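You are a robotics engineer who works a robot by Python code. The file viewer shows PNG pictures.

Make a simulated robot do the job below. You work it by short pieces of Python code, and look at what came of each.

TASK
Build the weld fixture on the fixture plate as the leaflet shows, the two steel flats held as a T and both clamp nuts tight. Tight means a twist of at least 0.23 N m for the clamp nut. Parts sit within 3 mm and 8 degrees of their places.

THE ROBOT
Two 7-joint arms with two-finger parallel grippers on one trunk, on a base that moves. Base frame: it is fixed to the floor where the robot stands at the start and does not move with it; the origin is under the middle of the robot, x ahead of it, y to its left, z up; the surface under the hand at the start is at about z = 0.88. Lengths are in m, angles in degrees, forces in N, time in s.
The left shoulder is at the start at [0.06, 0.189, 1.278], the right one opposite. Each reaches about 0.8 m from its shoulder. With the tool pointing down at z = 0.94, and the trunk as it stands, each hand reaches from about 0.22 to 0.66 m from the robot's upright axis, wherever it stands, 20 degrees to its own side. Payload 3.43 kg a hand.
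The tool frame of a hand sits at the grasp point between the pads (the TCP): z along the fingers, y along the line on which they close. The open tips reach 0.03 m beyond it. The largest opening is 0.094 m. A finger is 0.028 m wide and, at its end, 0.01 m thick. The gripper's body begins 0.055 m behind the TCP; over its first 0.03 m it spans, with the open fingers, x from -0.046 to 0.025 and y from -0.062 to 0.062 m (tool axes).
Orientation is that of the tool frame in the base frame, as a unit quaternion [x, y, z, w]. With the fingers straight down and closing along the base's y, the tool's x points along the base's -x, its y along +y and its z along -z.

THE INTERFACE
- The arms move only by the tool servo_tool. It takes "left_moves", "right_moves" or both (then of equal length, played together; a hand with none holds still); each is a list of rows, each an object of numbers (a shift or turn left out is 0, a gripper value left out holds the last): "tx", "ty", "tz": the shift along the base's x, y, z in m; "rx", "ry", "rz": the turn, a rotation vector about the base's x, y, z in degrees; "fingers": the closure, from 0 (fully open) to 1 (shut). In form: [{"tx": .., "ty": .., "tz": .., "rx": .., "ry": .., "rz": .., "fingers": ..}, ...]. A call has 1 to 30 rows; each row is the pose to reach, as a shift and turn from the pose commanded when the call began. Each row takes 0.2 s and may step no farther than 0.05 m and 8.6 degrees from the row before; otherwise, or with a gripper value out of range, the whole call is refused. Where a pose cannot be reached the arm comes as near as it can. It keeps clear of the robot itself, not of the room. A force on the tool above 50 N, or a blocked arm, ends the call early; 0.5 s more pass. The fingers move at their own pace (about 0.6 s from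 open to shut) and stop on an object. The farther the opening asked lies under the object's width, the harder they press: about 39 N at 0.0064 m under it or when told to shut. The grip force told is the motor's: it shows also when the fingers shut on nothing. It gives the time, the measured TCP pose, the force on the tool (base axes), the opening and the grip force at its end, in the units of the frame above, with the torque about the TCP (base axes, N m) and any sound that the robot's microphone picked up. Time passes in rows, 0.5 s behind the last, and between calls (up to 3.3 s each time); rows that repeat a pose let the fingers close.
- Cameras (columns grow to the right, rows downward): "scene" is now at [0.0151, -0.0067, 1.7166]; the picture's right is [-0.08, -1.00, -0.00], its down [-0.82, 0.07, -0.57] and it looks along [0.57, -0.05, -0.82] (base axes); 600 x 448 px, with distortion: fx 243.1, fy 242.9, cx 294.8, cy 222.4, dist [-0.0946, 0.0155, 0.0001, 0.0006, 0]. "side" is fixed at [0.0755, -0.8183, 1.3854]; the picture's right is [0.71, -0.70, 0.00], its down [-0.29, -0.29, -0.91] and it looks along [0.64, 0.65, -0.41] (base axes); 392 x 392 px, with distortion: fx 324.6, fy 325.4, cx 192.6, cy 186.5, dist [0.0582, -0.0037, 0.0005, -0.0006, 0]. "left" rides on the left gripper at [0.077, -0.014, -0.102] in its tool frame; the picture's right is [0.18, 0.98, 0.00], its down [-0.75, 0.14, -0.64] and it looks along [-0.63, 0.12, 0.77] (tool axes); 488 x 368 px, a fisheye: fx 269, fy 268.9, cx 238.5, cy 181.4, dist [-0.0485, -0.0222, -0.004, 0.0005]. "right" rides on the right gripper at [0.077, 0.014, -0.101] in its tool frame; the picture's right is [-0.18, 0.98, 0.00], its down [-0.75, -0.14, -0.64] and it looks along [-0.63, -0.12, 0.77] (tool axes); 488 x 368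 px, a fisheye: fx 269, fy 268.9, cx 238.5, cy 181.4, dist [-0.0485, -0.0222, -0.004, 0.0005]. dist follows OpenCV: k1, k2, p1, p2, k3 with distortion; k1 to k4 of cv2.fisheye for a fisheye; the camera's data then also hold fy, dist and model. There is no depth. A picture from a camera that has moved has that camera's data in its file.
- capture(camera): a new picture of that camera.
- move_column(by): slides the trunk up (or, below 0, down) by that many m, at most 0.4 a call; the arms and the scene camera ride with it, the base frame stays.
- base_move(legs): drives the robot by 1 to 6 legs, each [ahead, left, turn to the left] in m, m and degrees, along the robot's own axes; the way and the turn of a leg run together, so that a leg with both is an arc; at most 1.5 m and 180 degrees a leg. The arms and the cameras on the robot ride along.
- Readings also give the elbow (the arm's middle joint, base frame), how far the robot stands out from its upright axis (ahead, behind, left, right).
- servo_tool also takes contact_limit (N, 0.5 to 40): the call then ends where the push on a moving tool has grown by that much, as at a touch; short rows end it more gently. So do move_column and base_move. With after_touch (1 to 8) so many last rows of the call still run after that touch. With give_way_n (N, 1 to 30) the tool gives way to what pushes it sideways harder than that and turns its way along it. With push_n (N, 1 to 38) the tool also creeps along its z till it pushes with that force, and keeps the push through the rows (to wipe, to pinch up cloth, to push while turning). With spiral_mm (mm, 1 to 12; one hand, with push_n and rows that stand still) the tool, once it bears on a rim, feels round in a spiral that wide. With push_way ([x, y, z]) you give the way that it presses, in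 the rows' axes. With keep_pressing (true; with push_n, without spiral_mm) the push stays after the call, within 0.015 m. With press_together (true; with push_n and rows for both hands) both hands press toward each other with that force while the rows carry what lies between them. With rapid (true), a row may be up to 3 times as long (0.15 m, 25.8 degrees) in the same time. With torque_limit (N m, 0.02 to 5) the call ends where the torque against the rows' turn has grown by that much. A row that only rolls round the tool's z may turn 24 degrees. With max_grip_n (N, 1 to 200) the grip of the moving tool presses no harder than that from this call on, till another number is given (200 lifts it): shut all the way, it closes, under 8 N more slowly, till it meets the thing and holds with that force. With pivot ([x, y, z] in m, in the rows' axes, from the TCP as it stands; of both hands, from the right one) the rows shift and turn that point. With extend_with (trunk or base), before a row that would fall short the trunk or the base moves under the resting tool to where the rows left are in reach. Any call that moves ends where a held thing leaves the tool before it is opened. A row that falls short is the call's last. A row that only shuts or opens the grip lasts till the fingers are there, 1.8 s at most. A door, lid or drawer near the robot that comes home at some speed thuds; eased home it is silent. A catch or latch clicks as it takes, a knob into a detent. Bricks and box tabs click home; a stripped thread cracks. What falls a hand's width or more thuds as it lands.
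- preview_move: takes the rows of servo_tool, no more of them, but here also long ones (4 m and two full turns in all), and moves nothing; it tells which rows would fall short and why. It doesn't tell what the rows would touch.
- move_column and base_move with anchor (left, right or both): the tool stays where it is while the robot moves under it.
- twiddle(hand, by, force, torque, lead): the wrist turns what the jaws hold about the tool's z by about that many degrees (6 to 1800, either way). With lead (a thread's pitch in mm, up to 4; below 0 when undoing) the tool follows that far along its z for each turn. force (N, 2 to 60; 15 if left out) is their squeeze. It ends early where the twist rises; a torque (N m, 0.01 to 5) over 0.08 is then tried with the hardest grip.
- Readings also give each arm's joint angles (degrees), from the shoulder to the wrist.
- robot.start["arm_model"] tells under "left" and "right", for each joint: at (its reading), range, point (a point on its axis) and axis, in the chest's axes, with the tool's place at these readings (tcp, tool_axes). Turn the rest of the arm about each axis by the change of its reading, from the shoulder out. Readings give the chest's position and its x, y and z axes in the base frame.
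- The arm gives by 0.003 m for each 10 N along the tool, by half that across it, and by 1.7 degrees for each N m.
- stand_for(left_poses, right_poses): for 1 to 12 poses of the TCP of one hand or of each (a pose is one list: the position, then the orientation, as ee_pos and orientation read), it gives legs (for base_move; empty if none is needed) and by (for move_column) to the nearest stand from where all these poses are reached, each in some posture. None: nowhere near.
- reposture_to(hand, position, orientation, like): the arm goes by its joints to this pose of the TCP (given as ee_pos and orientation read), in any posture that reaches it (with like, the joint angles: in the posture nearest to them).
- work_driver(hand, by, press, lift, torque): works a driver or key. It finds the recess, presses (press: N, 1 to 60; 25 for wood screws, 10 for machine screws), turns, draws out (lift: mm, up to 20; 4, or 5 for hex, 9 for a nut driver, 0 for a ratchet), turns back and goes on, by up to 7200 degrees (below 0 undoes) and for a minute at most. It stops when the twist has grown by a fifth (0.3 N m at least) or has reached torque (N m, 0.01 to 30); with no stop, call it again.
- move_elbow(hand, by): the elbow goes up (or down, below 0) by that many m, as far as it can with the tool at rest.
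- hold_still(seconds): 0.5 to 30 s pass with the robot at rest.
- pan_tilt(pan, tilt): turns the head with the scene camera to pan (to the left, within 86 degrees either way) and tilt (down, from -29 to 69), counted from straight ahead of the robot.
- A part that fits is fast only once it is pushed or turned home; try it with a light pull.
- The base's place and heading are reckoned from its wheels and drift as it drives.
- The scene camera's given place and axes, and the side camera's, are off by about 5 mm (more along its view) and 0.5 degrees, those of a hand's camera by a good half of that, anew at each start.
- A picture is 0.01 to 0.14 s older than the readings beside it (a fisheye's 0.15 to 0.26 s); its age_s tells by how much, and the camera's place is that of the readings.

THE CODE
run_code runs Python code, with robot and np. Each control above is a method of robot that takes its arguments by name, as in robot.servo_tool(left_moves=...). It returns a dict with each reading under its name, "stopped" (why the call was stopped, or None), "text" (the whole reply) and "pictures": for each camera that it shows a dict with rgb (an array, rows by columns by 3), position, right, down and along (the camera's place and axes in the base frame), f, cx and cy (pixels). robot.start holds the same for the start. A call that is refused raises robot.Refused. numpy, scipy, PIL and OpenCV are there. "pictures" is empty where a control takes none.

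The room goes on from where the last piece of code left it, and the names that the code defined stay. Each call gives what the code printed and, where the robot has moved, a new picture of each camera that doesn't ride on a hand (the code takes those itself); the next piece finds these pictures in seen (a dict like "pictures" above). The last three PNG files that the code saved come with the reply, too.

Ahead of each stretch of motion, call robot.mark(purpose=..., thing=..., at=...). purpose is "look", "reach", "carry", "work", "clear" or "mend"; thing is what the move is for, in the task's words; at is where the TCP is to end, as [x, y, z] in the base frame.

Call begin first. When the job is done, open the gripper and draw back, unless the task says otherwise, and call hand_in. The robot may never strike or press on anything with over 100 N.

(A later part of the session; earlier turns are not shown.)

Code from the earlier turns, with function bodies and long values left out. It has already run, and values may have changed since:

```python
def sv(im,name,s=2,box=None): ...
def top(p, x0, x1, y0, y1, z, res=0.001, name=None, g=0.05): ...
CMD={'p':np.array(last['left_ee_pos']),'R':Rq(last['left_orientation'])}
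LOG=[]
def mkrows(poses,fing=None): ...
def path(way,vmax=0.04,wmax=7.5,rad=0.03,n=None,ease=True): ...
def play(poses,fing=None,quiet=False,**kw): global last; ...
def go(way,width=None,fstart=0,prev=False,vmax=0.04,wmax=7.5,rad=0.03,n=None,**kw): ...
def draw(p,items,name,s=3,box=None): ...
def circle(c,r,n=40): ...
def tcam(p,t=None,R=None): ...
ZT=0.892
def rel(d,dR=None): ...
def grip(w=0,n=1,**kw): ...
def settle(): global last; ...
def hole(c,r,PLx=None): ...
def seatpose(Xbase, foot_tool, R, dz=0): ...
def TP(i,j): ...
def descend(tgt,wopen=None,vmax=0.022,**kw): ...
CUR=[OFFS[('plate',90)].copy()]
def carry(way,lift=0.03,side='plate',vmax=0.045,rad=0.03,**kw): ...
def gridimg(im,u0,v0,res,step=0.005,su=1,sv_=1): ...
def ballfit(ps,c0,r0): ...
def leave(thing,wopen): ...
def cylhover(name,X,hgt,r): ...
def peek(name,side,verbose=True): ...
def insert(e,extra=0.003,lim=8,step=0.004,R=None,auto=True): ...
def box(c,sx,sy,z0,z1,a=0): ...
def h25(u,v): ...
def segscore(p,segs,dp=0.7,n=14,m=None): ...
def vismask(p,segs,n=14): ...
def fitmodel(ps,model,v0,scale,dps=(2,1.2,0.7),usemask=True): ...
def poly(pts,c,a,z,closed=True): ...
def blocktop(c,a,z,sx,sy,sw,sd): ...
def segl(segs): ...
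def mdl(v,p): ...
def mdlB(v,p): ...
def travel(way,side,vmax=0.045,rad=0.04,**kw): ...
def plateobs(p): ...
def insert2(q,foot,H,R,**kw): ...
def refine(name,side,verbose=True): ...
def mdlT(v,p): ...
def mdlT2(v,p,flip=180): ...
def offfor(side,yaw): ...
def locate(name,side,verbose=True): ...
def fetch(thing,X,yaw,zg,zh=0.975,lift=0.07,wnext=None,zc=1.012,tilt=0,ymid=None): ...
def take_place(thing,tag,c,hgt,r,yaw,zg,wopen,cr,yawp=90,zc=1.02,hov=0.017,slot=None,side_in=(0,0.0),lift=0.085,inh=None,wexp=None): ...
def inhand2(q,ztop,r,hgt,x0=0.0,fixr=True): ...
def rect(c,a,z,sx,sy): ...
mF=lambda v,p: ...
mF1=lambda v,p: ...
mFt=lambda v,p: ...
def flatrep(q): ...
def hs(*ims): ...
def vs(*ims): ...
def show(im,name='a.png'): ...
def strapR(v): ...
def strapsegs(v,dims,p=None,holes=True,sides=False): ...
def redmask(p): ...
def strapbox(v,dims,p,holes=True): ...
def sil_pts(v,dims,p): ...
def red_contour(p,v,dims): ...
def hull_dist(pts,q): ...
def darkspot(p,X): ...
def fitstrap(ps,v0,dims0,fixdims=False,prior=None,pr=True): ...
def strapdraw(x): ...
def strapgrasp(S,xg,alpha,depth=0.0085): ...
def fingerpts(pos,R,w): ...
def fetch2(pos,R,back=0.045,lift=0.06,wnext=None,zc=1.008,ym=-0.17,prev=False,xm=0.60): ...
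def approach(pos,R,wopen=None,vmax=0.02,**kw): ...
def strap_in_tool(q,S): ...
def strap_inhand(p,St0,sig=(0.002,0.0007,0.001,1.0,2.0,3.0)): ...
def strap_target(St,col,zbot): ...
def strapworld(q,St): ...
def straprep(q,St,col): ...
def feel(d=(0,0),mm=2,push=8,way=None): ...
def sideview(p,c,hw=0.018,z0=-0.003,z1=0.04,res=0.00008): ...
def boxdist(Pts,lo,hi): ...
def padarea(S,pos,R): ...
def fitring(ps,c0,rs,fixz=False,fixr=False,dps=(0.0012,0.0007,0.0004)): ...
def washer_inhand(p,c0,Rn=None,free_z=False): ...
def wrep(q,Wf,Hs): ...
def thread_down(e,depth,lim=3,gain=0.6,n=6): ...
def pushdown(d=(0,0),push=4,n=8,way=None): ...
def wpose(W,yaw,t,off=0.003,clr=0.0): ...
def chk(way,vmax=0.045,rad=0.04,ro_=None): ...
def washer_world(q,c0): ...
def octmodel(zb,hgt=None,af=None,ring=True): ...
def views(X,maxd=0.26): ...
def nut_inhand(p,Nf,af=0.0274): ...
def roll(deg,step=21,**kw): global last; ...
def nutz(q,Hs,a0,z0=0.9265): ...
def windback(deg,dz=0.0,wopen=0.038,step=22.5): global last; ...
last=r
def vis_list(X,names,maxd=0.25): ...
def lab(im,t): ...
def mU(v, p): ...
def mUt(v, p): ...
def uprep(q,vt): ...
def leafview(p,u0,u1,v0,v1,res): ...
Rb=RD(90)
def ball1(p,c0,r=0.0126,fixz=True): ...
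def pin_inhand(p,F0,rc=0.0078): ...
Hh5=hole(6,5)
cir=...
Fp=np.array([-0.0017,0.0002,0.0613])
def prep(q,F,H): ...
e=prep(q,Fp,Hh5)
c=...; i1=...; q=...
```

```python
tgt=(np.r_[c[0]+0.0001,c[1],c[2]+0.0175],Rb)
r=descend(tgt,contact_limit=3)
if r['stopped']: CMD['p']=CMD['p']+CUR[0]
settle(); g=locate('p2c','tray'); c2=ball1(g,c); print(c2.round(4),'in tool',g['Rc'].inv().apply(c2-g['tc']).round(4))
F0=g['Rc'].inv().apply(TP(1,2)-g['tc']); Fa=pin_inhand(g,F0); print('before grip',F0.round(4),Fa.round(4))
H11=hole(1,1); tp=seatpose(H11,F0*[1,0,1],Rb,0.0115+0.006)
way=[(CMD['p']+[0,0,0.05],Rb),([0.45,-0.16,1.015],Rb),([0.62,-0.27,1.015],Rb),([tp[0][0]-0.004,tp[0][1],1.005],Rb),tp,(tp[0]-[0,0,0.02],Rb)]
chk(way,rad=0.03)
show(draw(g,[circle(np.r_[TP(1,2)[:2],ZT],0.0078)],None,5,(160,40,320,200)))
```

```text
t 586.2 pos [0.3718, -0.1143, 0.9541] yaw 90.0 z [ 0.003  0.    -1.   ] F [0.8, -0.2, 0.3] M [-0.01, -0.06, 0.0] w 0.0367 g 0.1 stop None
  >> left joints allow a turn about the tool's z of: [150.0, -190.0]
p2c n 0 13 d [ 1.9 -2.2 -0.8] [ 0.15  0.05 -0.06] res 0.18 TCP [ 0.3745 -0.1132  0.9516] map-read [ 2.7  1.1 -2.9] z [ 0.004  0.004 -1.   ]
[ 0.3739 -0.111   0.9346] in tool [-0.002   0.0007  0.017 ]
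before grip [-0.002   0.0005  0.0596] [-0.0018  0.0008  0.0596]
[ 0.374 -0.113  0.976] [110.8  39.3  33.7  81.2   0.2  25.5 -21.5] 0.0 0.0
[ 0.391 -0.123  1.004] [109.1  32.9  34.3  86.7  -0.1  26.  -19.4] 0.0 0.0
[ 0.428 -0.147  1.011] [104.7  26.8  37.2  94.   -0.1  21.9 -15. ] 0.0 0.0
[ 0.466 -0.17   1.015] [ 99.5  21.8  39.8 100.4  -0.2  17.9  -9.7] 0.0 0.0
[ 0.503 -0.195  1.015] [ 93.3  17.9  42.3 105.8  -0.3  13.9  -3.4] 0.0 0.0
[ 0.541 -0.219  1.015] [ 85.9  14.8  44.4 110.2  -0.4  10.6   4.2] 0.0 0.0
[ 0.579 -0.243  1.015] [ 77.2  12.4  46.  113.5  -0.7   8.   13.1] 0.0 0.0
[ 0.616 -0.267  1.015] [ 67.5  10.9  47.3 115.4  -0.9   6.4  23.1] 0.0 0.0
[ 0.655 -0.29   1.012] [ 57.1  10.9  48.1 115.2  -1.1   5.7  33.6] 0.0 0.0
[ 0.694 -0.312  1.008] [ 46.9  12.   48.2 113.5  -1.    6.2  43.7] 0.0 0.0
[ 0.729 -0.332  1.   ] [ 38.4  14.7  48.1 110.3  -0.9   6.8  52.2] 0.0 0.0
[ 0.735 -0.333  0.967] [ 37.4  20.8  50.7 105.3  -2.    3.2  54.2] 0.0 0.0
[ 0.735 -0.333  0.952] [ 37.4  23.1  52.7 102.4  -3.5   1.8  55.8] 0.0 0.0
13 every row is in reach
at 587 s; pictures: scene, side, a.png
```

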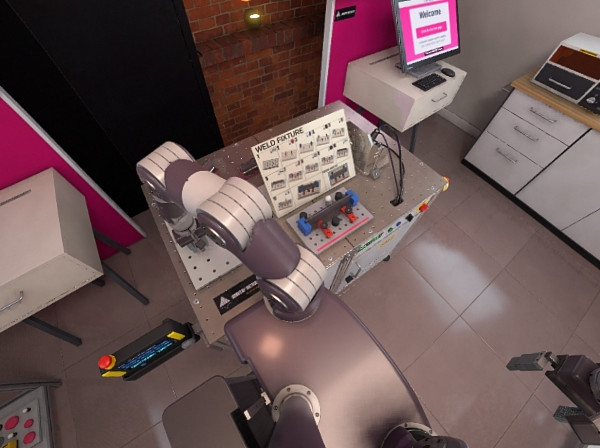

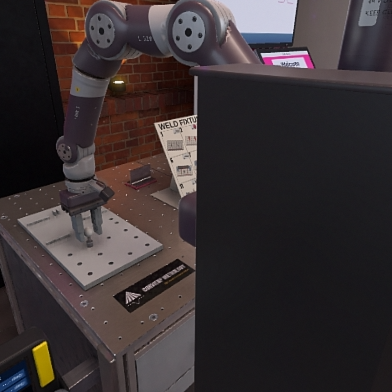

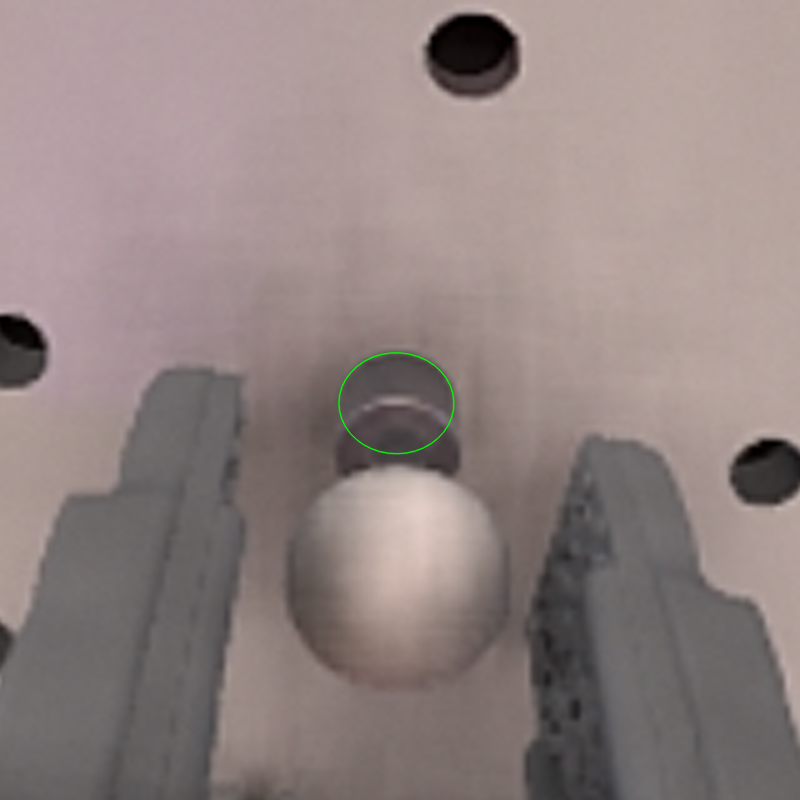

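```python
grip(0); g2=peek('p2g','tray'); Fb=pin_inhand(g2,F0); print(Fb.round(4))
tp=seatpose(H11,F0*[1,0.4,1],Rb,0.0115+0.006)
robot.mark(purpose="carry",thing="second ball pin",at=[float(x) for x in tp[0]-[0,0,0.0175]])
if 0.019<last['left_gripper_width']<0.027:
    carry([([0.45,-0.16,1.015],Rb),([0.62,-0.275,1.015],Rb),([tp[0][0]-0.004,tp[0][1]-0.001,1.005],Rb),tp],lift=0.05,rad=0.03); settle(); print(last['left_joint angles'])
    q=locate('p2h','plate'); Fc=pin_inhand(q,F0); print(Fc.round(4))
    show(hs(draw(tcam(q),[cir(Fc,0.0078)],None,6,(180,40,300,180)),draw(q,[circle(H11,0.005),circle(hole(2,1),0.005)],None,6,(180,40,300,180))))
    Fp=np.r_[(Fc[:2]+Fb[:2])/2-[0,0.0003],F0[2]]; e=prep(q,Fp,H11)
```

```text
t 587.4 pos [0.372, -0.1141, 0.9545] yaw 90.2 z [ 0.006  0.    -1.   ] F [0.8, 1.2, 0.6] M [-0.01, -0.01, 0.0] w 0.0225 g 39.0 stop None
  >> left joints allow a turn about the tool's z of: [150.0, -190.0]
p2g n 0 12 d [ 3.2 -2.2  0.7] [0.13 0.04 0.11] res 0.14 TCP [ 0.3749 -0.1126  0.9517] map-read [ 2.9  1.5 -2.8] z [ 0.005  0.003 -1.   ]
[-0.0015  0.0008  0.0596]
t 591.4 pos [0.7324, -0.3321, 0.9761] yaw 90.3 z [ 0.003 -0.006 -1.   ] F [0.2, 0.0, -0.9] M [-0.02, -0.02, 0.02] w 0.0224 g 39.4 stop None
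  >> left joints allow a turn about the tool's z of: [220.0, -280.0]
[38.4, 22.3, 46.5, 108.3, 6.5, 3.0, 45.1]
p2h n 6 17 d [ 1.9 -3.5 -0.7] [ 0.14  0.06 -0.18] res 0.31 TCP [ 0.7333 -0.3316  0.9715] map-read [ 0.9  0.5 -4.6] z [-0.001 -0.004 -1.   ]
[-0.0013  0.0007  0.0596]
foot-hole [-1.8  0.6 17.2]
at 592 s; pictures: scene, side, a.png
```

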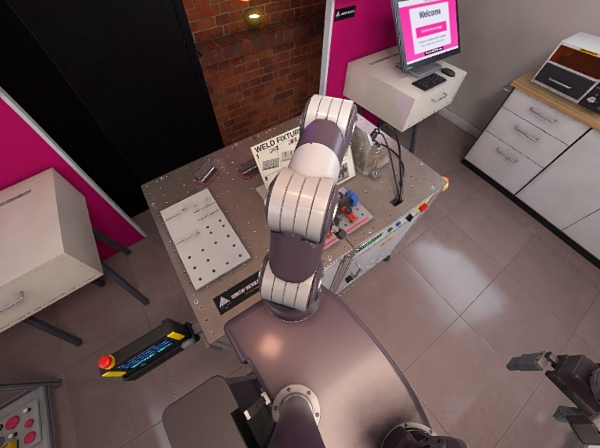

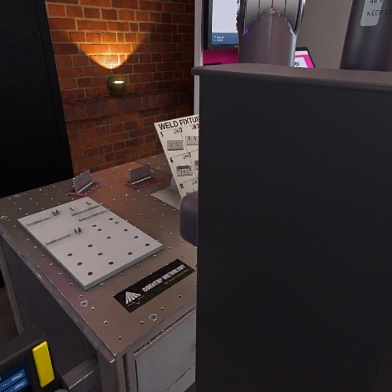

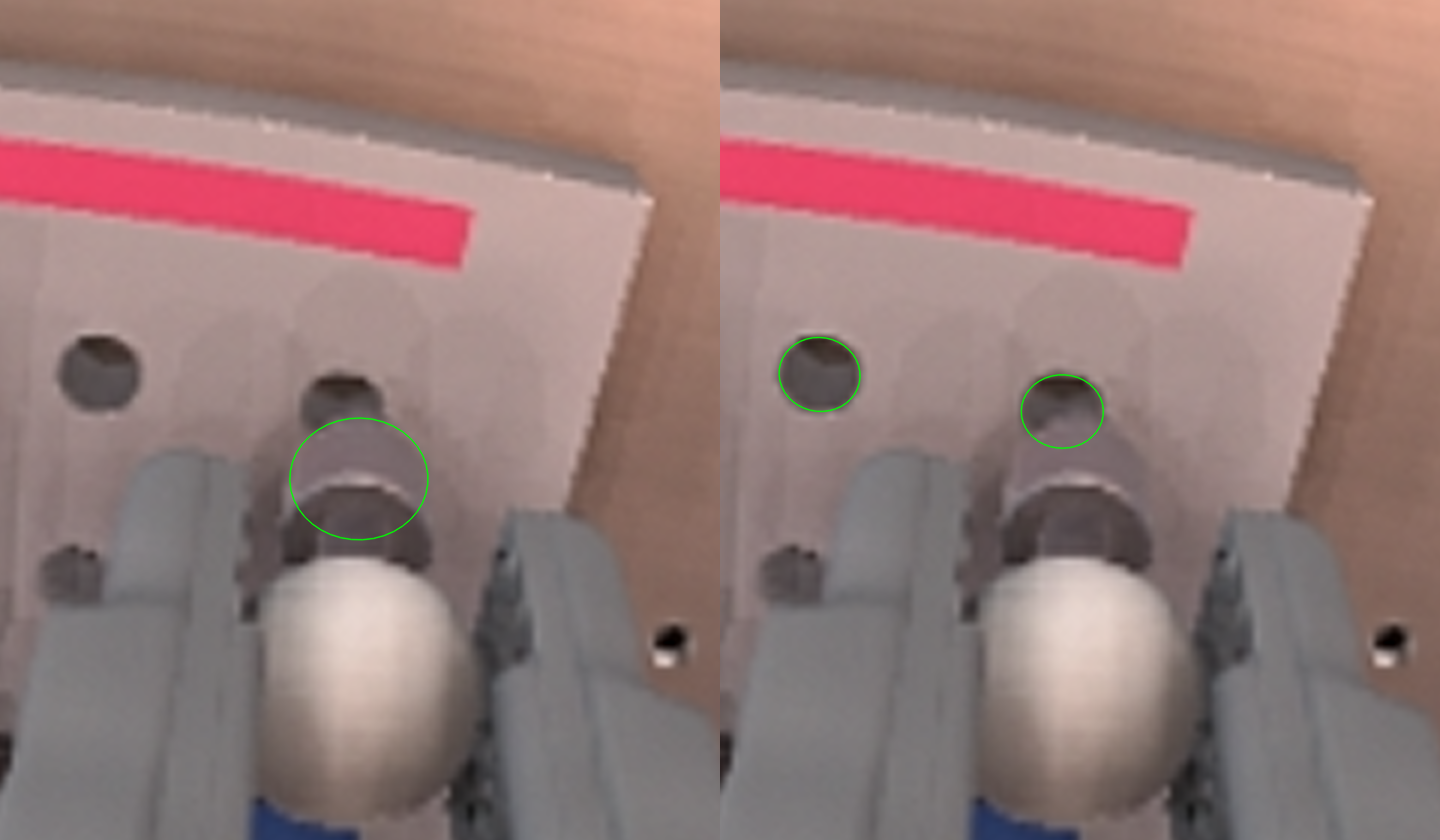

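```python
Fp=np.array([-0.0018,0.0007,0.0596]); e=prep(q,Fp,H11)
insert(e*[0.75,0.75,1],extra=0.003,lim=3.5,step=0.003,auto=False)
q=peek('p2j','plate'); e=prep(q,Fp,H11)
show(hs(draw(q,[],None,6,(180,40,300,180)),draw(q,[circle(H11,0.0078)],None,6,(180,40,300,180))))
```

```text
foot-hole [-2.1  1.  17.2]
insert: sank 5.4 of 17.2 F [-0.3, 0.1, -0.4] M [0.03, 0.03, -0.01] stopped True []
p2j n 5 16 d [ 0.4 -2.6 -0.5] [ 0.1   0.14 -0.07] res 0.29 TCP [ 0.7346 -0.3321  0.9657] map-read [-0.4 -0.2 -5. ] z [ 0.    -0.004 -1.   ]
foot-hole [-0.7  0.5 11.4]
at 593 s; pictures: scene, side, a.png
```

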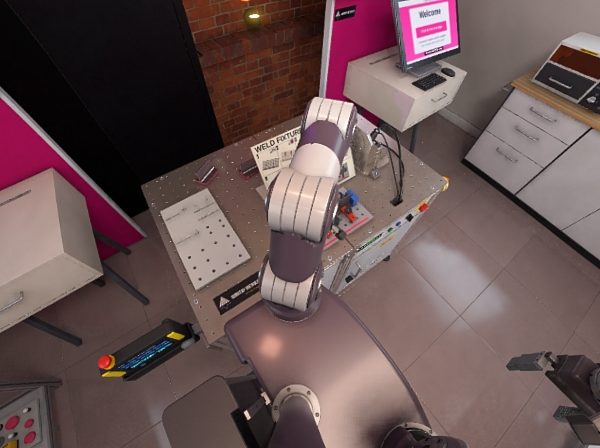

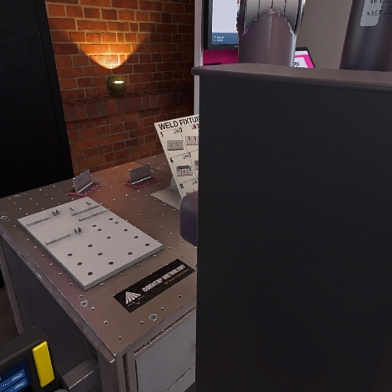

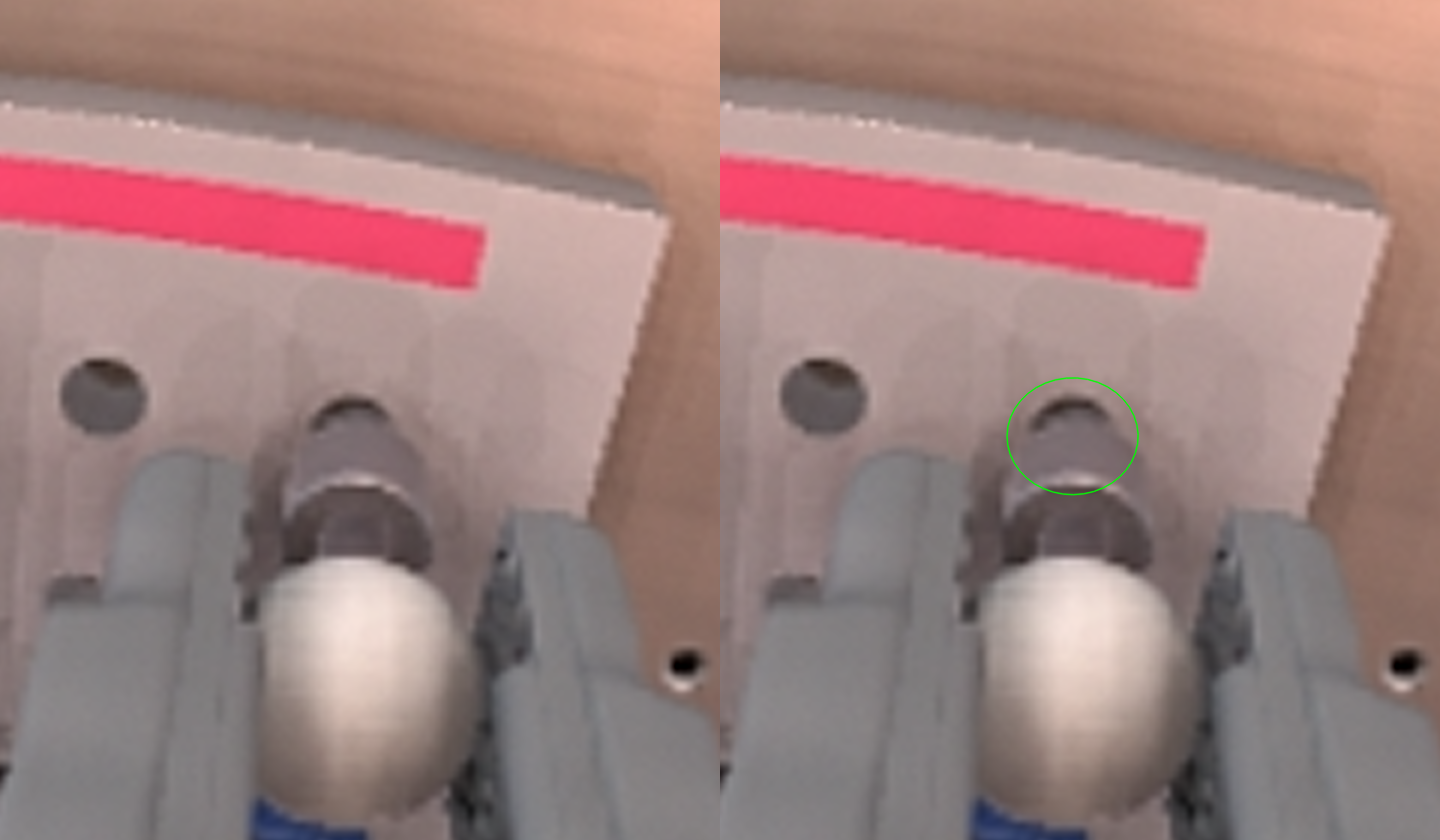

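```python
pushdown((0.0007,-0.0008),push=3,n=8)
q=peek('p2k','plate'); e=prep(q,Fp,H11); i1=draw(q,[],None,6,(180,40,300,180))
if 0.0005<e[2]<0.0095:
    insert(e*[0,0,1],extra=0.0035,lim=6,step=0.003,auto=False)
    q=peek('p2m','plate'); e=prep(q,Fp,H11)
show(hs(i1,draw(q,[circle(H11,0.0078)],None,6,(180,40,300,180))))
```

```text
t 595.3 pos [0.7339, -0.332, 0.965] yaw 90.3 z [ 0.003 -0.006 -1.   ] F [0.7, 0.8, 0.0] M [0.0, -0.06, -0.01] w 0.0224 g 39.2 stop None
  >> left joints allow a turn about the tool's z of: [220.0, -280.0]
sank 5.7
p2k n 4 17 d [ 1.8 -4.1  0.8] [ 0.17  0.13 -0.05] res 0.33 TCP [ 0.7353 -0.3329  0.9617] map-read [ 1.4 -0.9 -3.3] z [ 0.    -0.002 -1.   ]
foot-hole [-0.  -0.2  7.4]
insert: sank 6.3 of 7.4 F [1.5, 0.5, -1.4] M [0.05, -0.06, 0.0] stopped True []
p2m n 4 16 d [ 0.4 -3.7 -0.8] [ 0.07  0.11 -0.04] res 0.26 TCP [ 0.7355 -0.3324  0.9543] map-read [ 1.3 -0.5 -4.4] z [ 0.001 -0.003 -1.   ]
foot-hole [0.3 0.2 0. ]
at 597 s; pictures: scene, side, a.png
```

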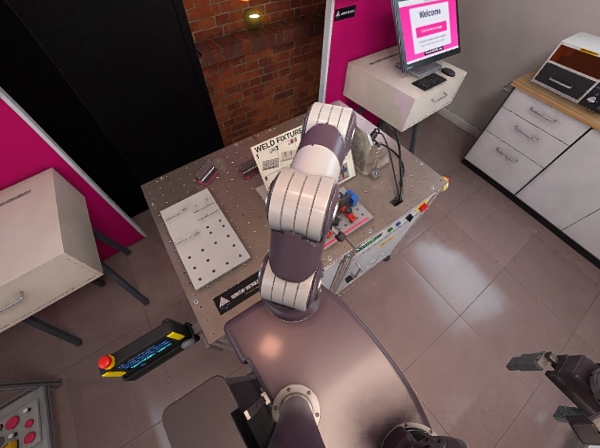

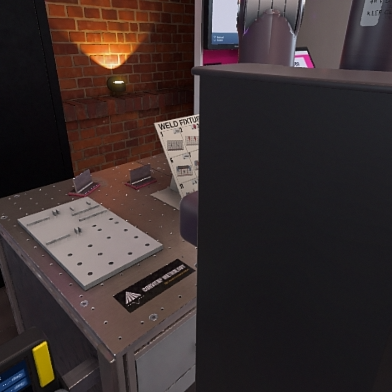

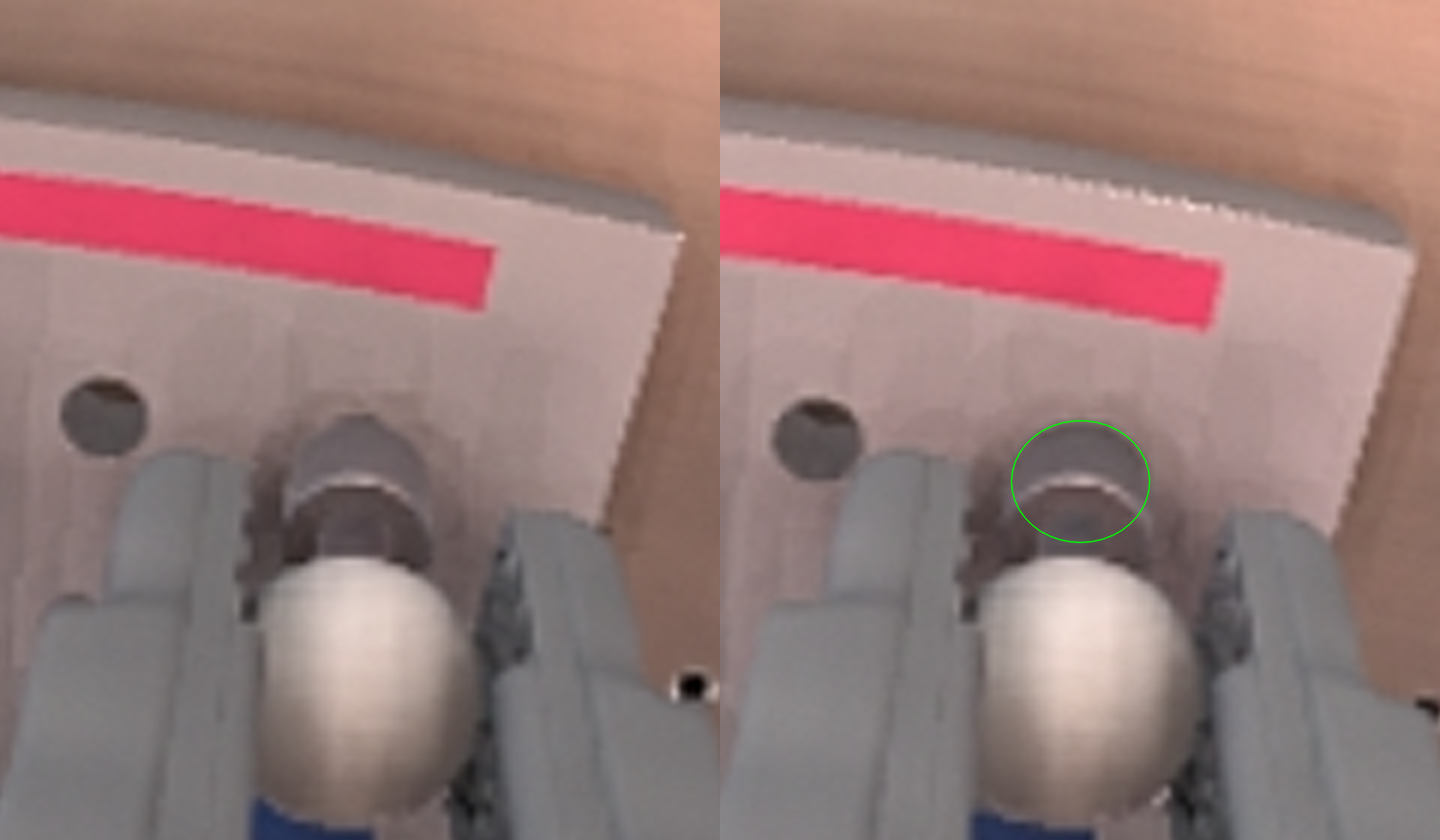

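```python
leave("second ball pin",0.036); p0=CMD['p'].copy()
way=[(p0+[0,0,0.06],Rb),([0.83,-0.295,1.09],Rb)]
poses=path(way,0.04,7.5,0.03); t=robot.preview_move(left_moves=mkrows(poses))['text']; print(t)
if 'every row' in t:
    robot.mark(purpose="clear",thing="weld fixture",at=[0.83,-0.295,1.09])
    go(way,width=0.094,fstart=3); settle()
q=locate('fin','plate')
sv(q,'a.png',4,(60,0,430,220))
show(top(q,0.70,1.01,-0.37,-0.17,0.925,0.00022,g=0.02),'b.png')
```

```text
every row is in reach
t 599.0 pos [0.8298, -0.2973, 1.0949] yaw 90.2 z [-0.006 -0.    -1.   ] F [-0.7, 1.2, 0.5] M [0.01, 0.03, 0.0] w 0.0942 g 0.1 stop None
  >> left joints allow a turn about the tool's z of: [220.0, -110.0]
fin n 12 35 d [ 0.2 -3.1 -1. ] [ 0.17  0.05 -0.12] res 0.24 TCP [ 0.8297 -0.2975  1.0907] map-read [ 0.1 -0.2 -4.1] z [-0.008  0.002 -1.   ]
at 599 s; pictures: scene, side, a.png, b.png
```

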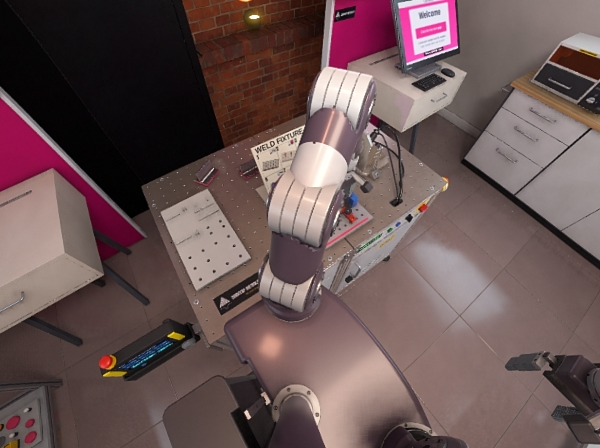

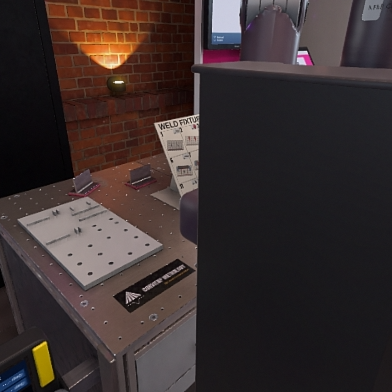

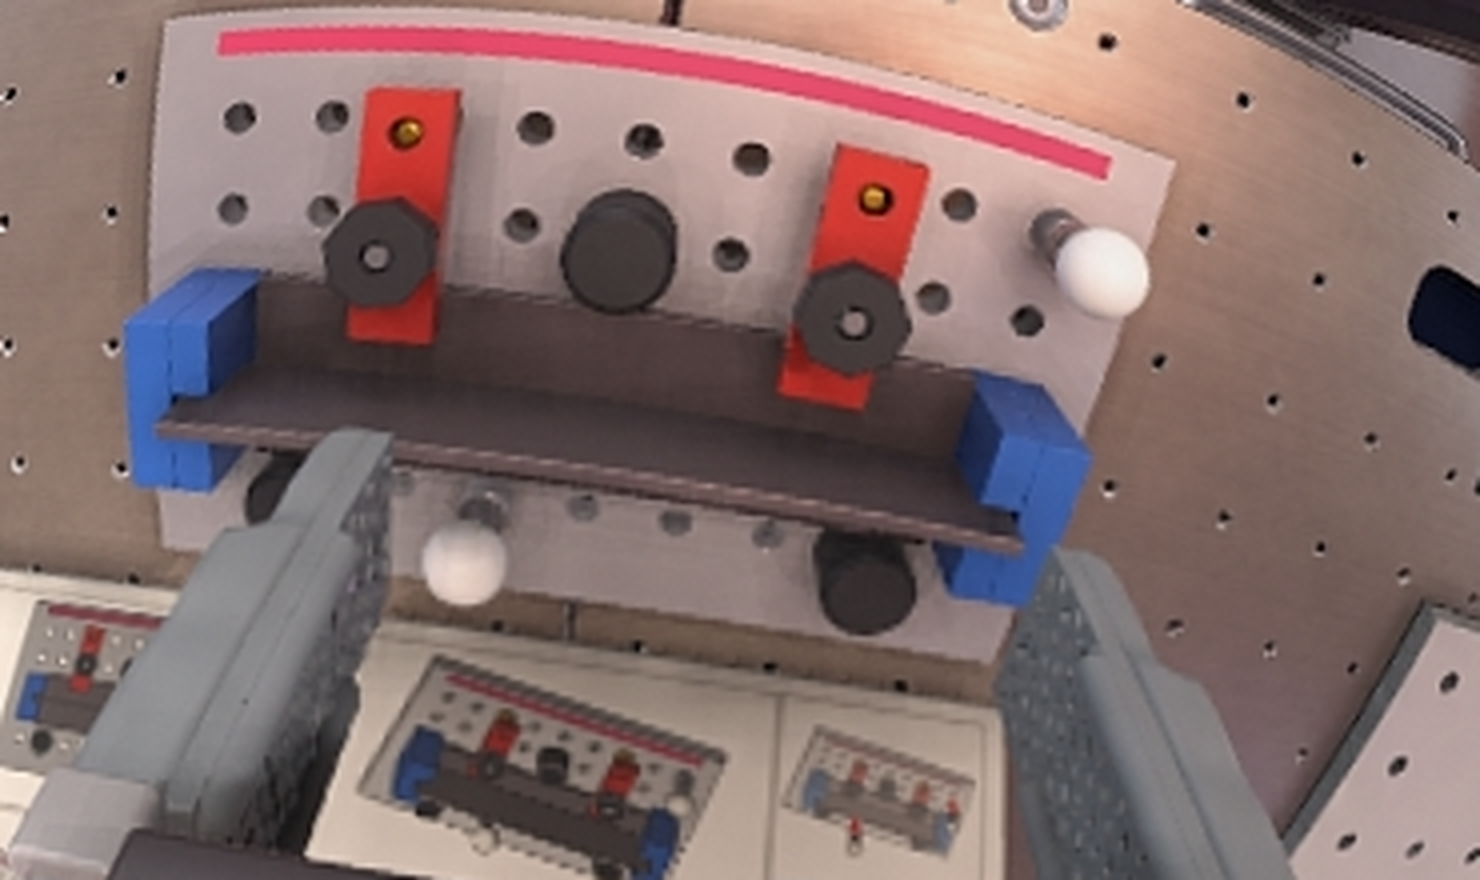

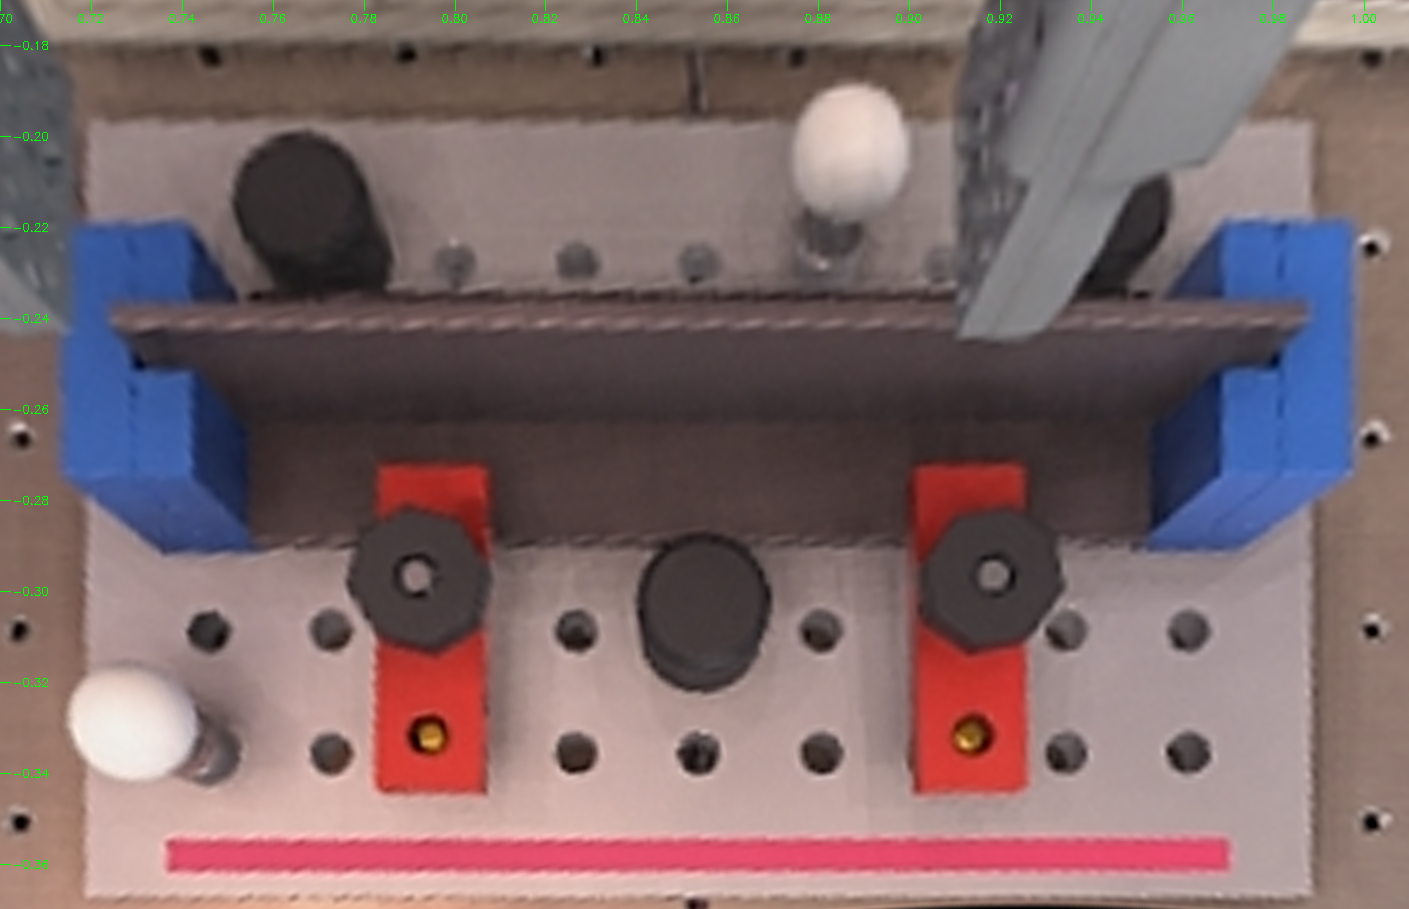

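```python
for H in (H11,Hh5):
    c=ball1(q,H+[0,0,0.0426]); print('ball - place',((c-H-[0,0,0.0426])*1000).round(1))
zt=0.9130+0.0448
mT=lambda v,p: poly([(-0.1158,-0.0023),(0,-0.0023),(0.1158,-0.0023),(0.1158,0.0023),(0,0.0023),(-0.1158,0.0023)],v[:2],v[2],zt)
vT=fitmodel([q],mT,[0.855,-0.256,0.1],[0.0005,0.0005,0.2],dps=(1.2,0.8)); print('upright top',vT.round(4),'place',((hole(5,3)+hole(5,4))/2).round(4))
for H in (hole(3,2),hole(7,2)):
    print('nut',nutz(q,H,25 if H[0]<0.85 else 12)[0].round(4))
items=segl(mT([0.8546,-0.256,0.1],0))+[circle(H+[0,0,0.0426],0.0124) for H in(H11,Hh5)]+[circle(np.r_[hole(*h)[:2],0.9405],0.0148) for h in((3,2),(7,2))]+[circle(np.r_[hole(*h)[:2],0.923],0.012) for h in((2,5),(8,5),(5,2))]+[np.array([[x,-0.285,0.9128] for x in np.linspace(0.7515,0.958,12)])]
draw(q,items,'a.png',5,(80,0,370,180))
print([l for t in LOG for l in t.split('\n') if 'sound' in l or 'heard' in l or 'thud' in l or 'crack' in l])
print(last['left_gripper_width'],last['right_gripper_width'])
```

```text
ball - place [ 0.1  0.4 -0. ]
ball - place [ 0.4 -0.9 -0. ]
upright top [ 0.8548 -0.2562  0.1242] place [ 0.8546 -0.256   0.8947]
nut [ 0.9269 34.0881]
nut [ 0.9261 10.026 ]
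[]
0.0942 0.0937
at 599 s; pictures: a.png
```

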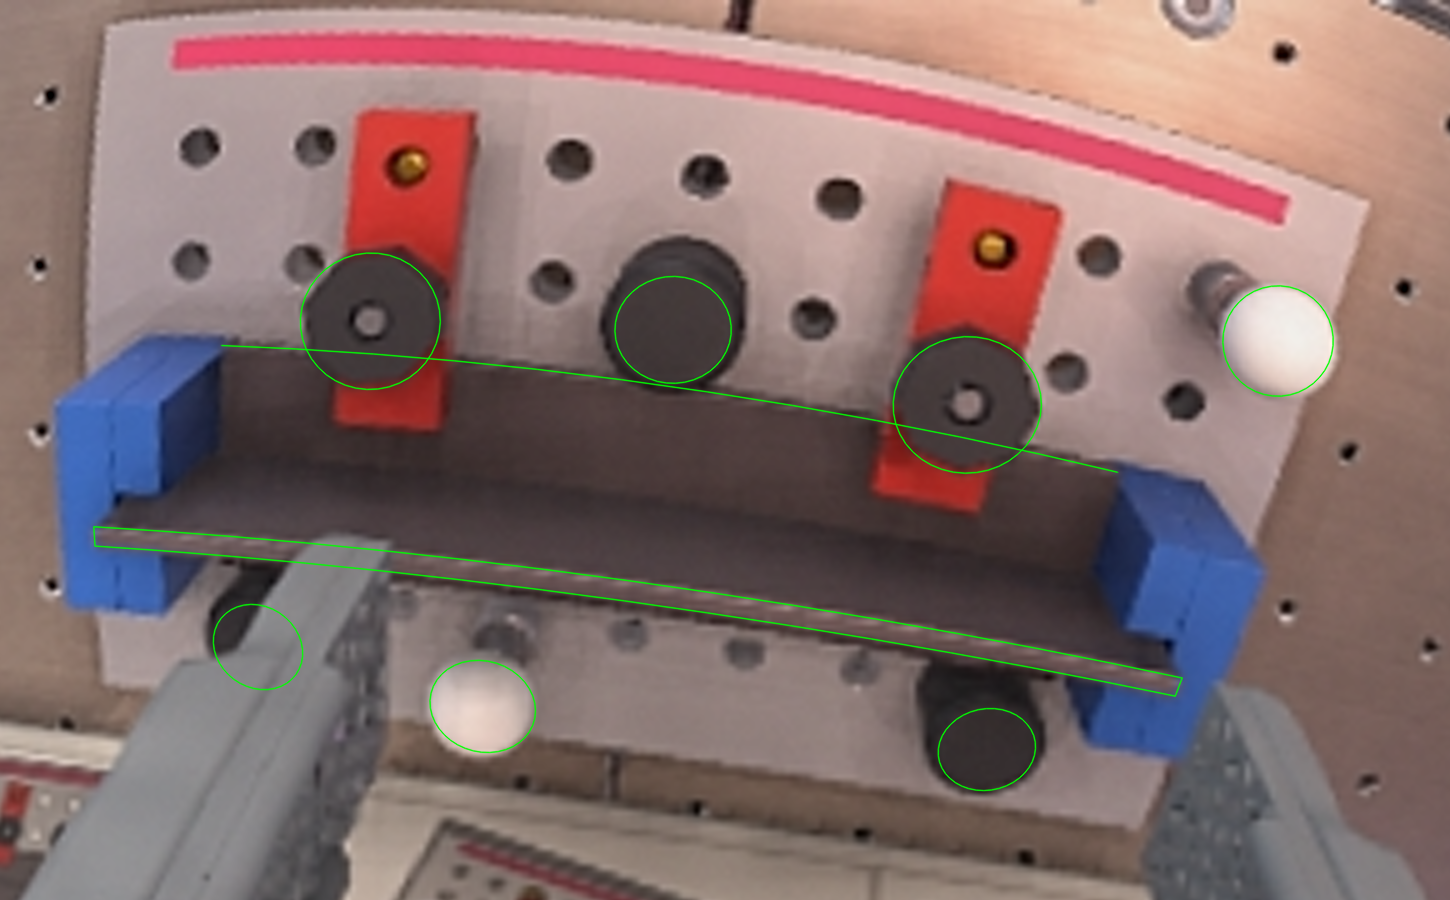

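Request:
hand_in()

```text
Handed in.
```

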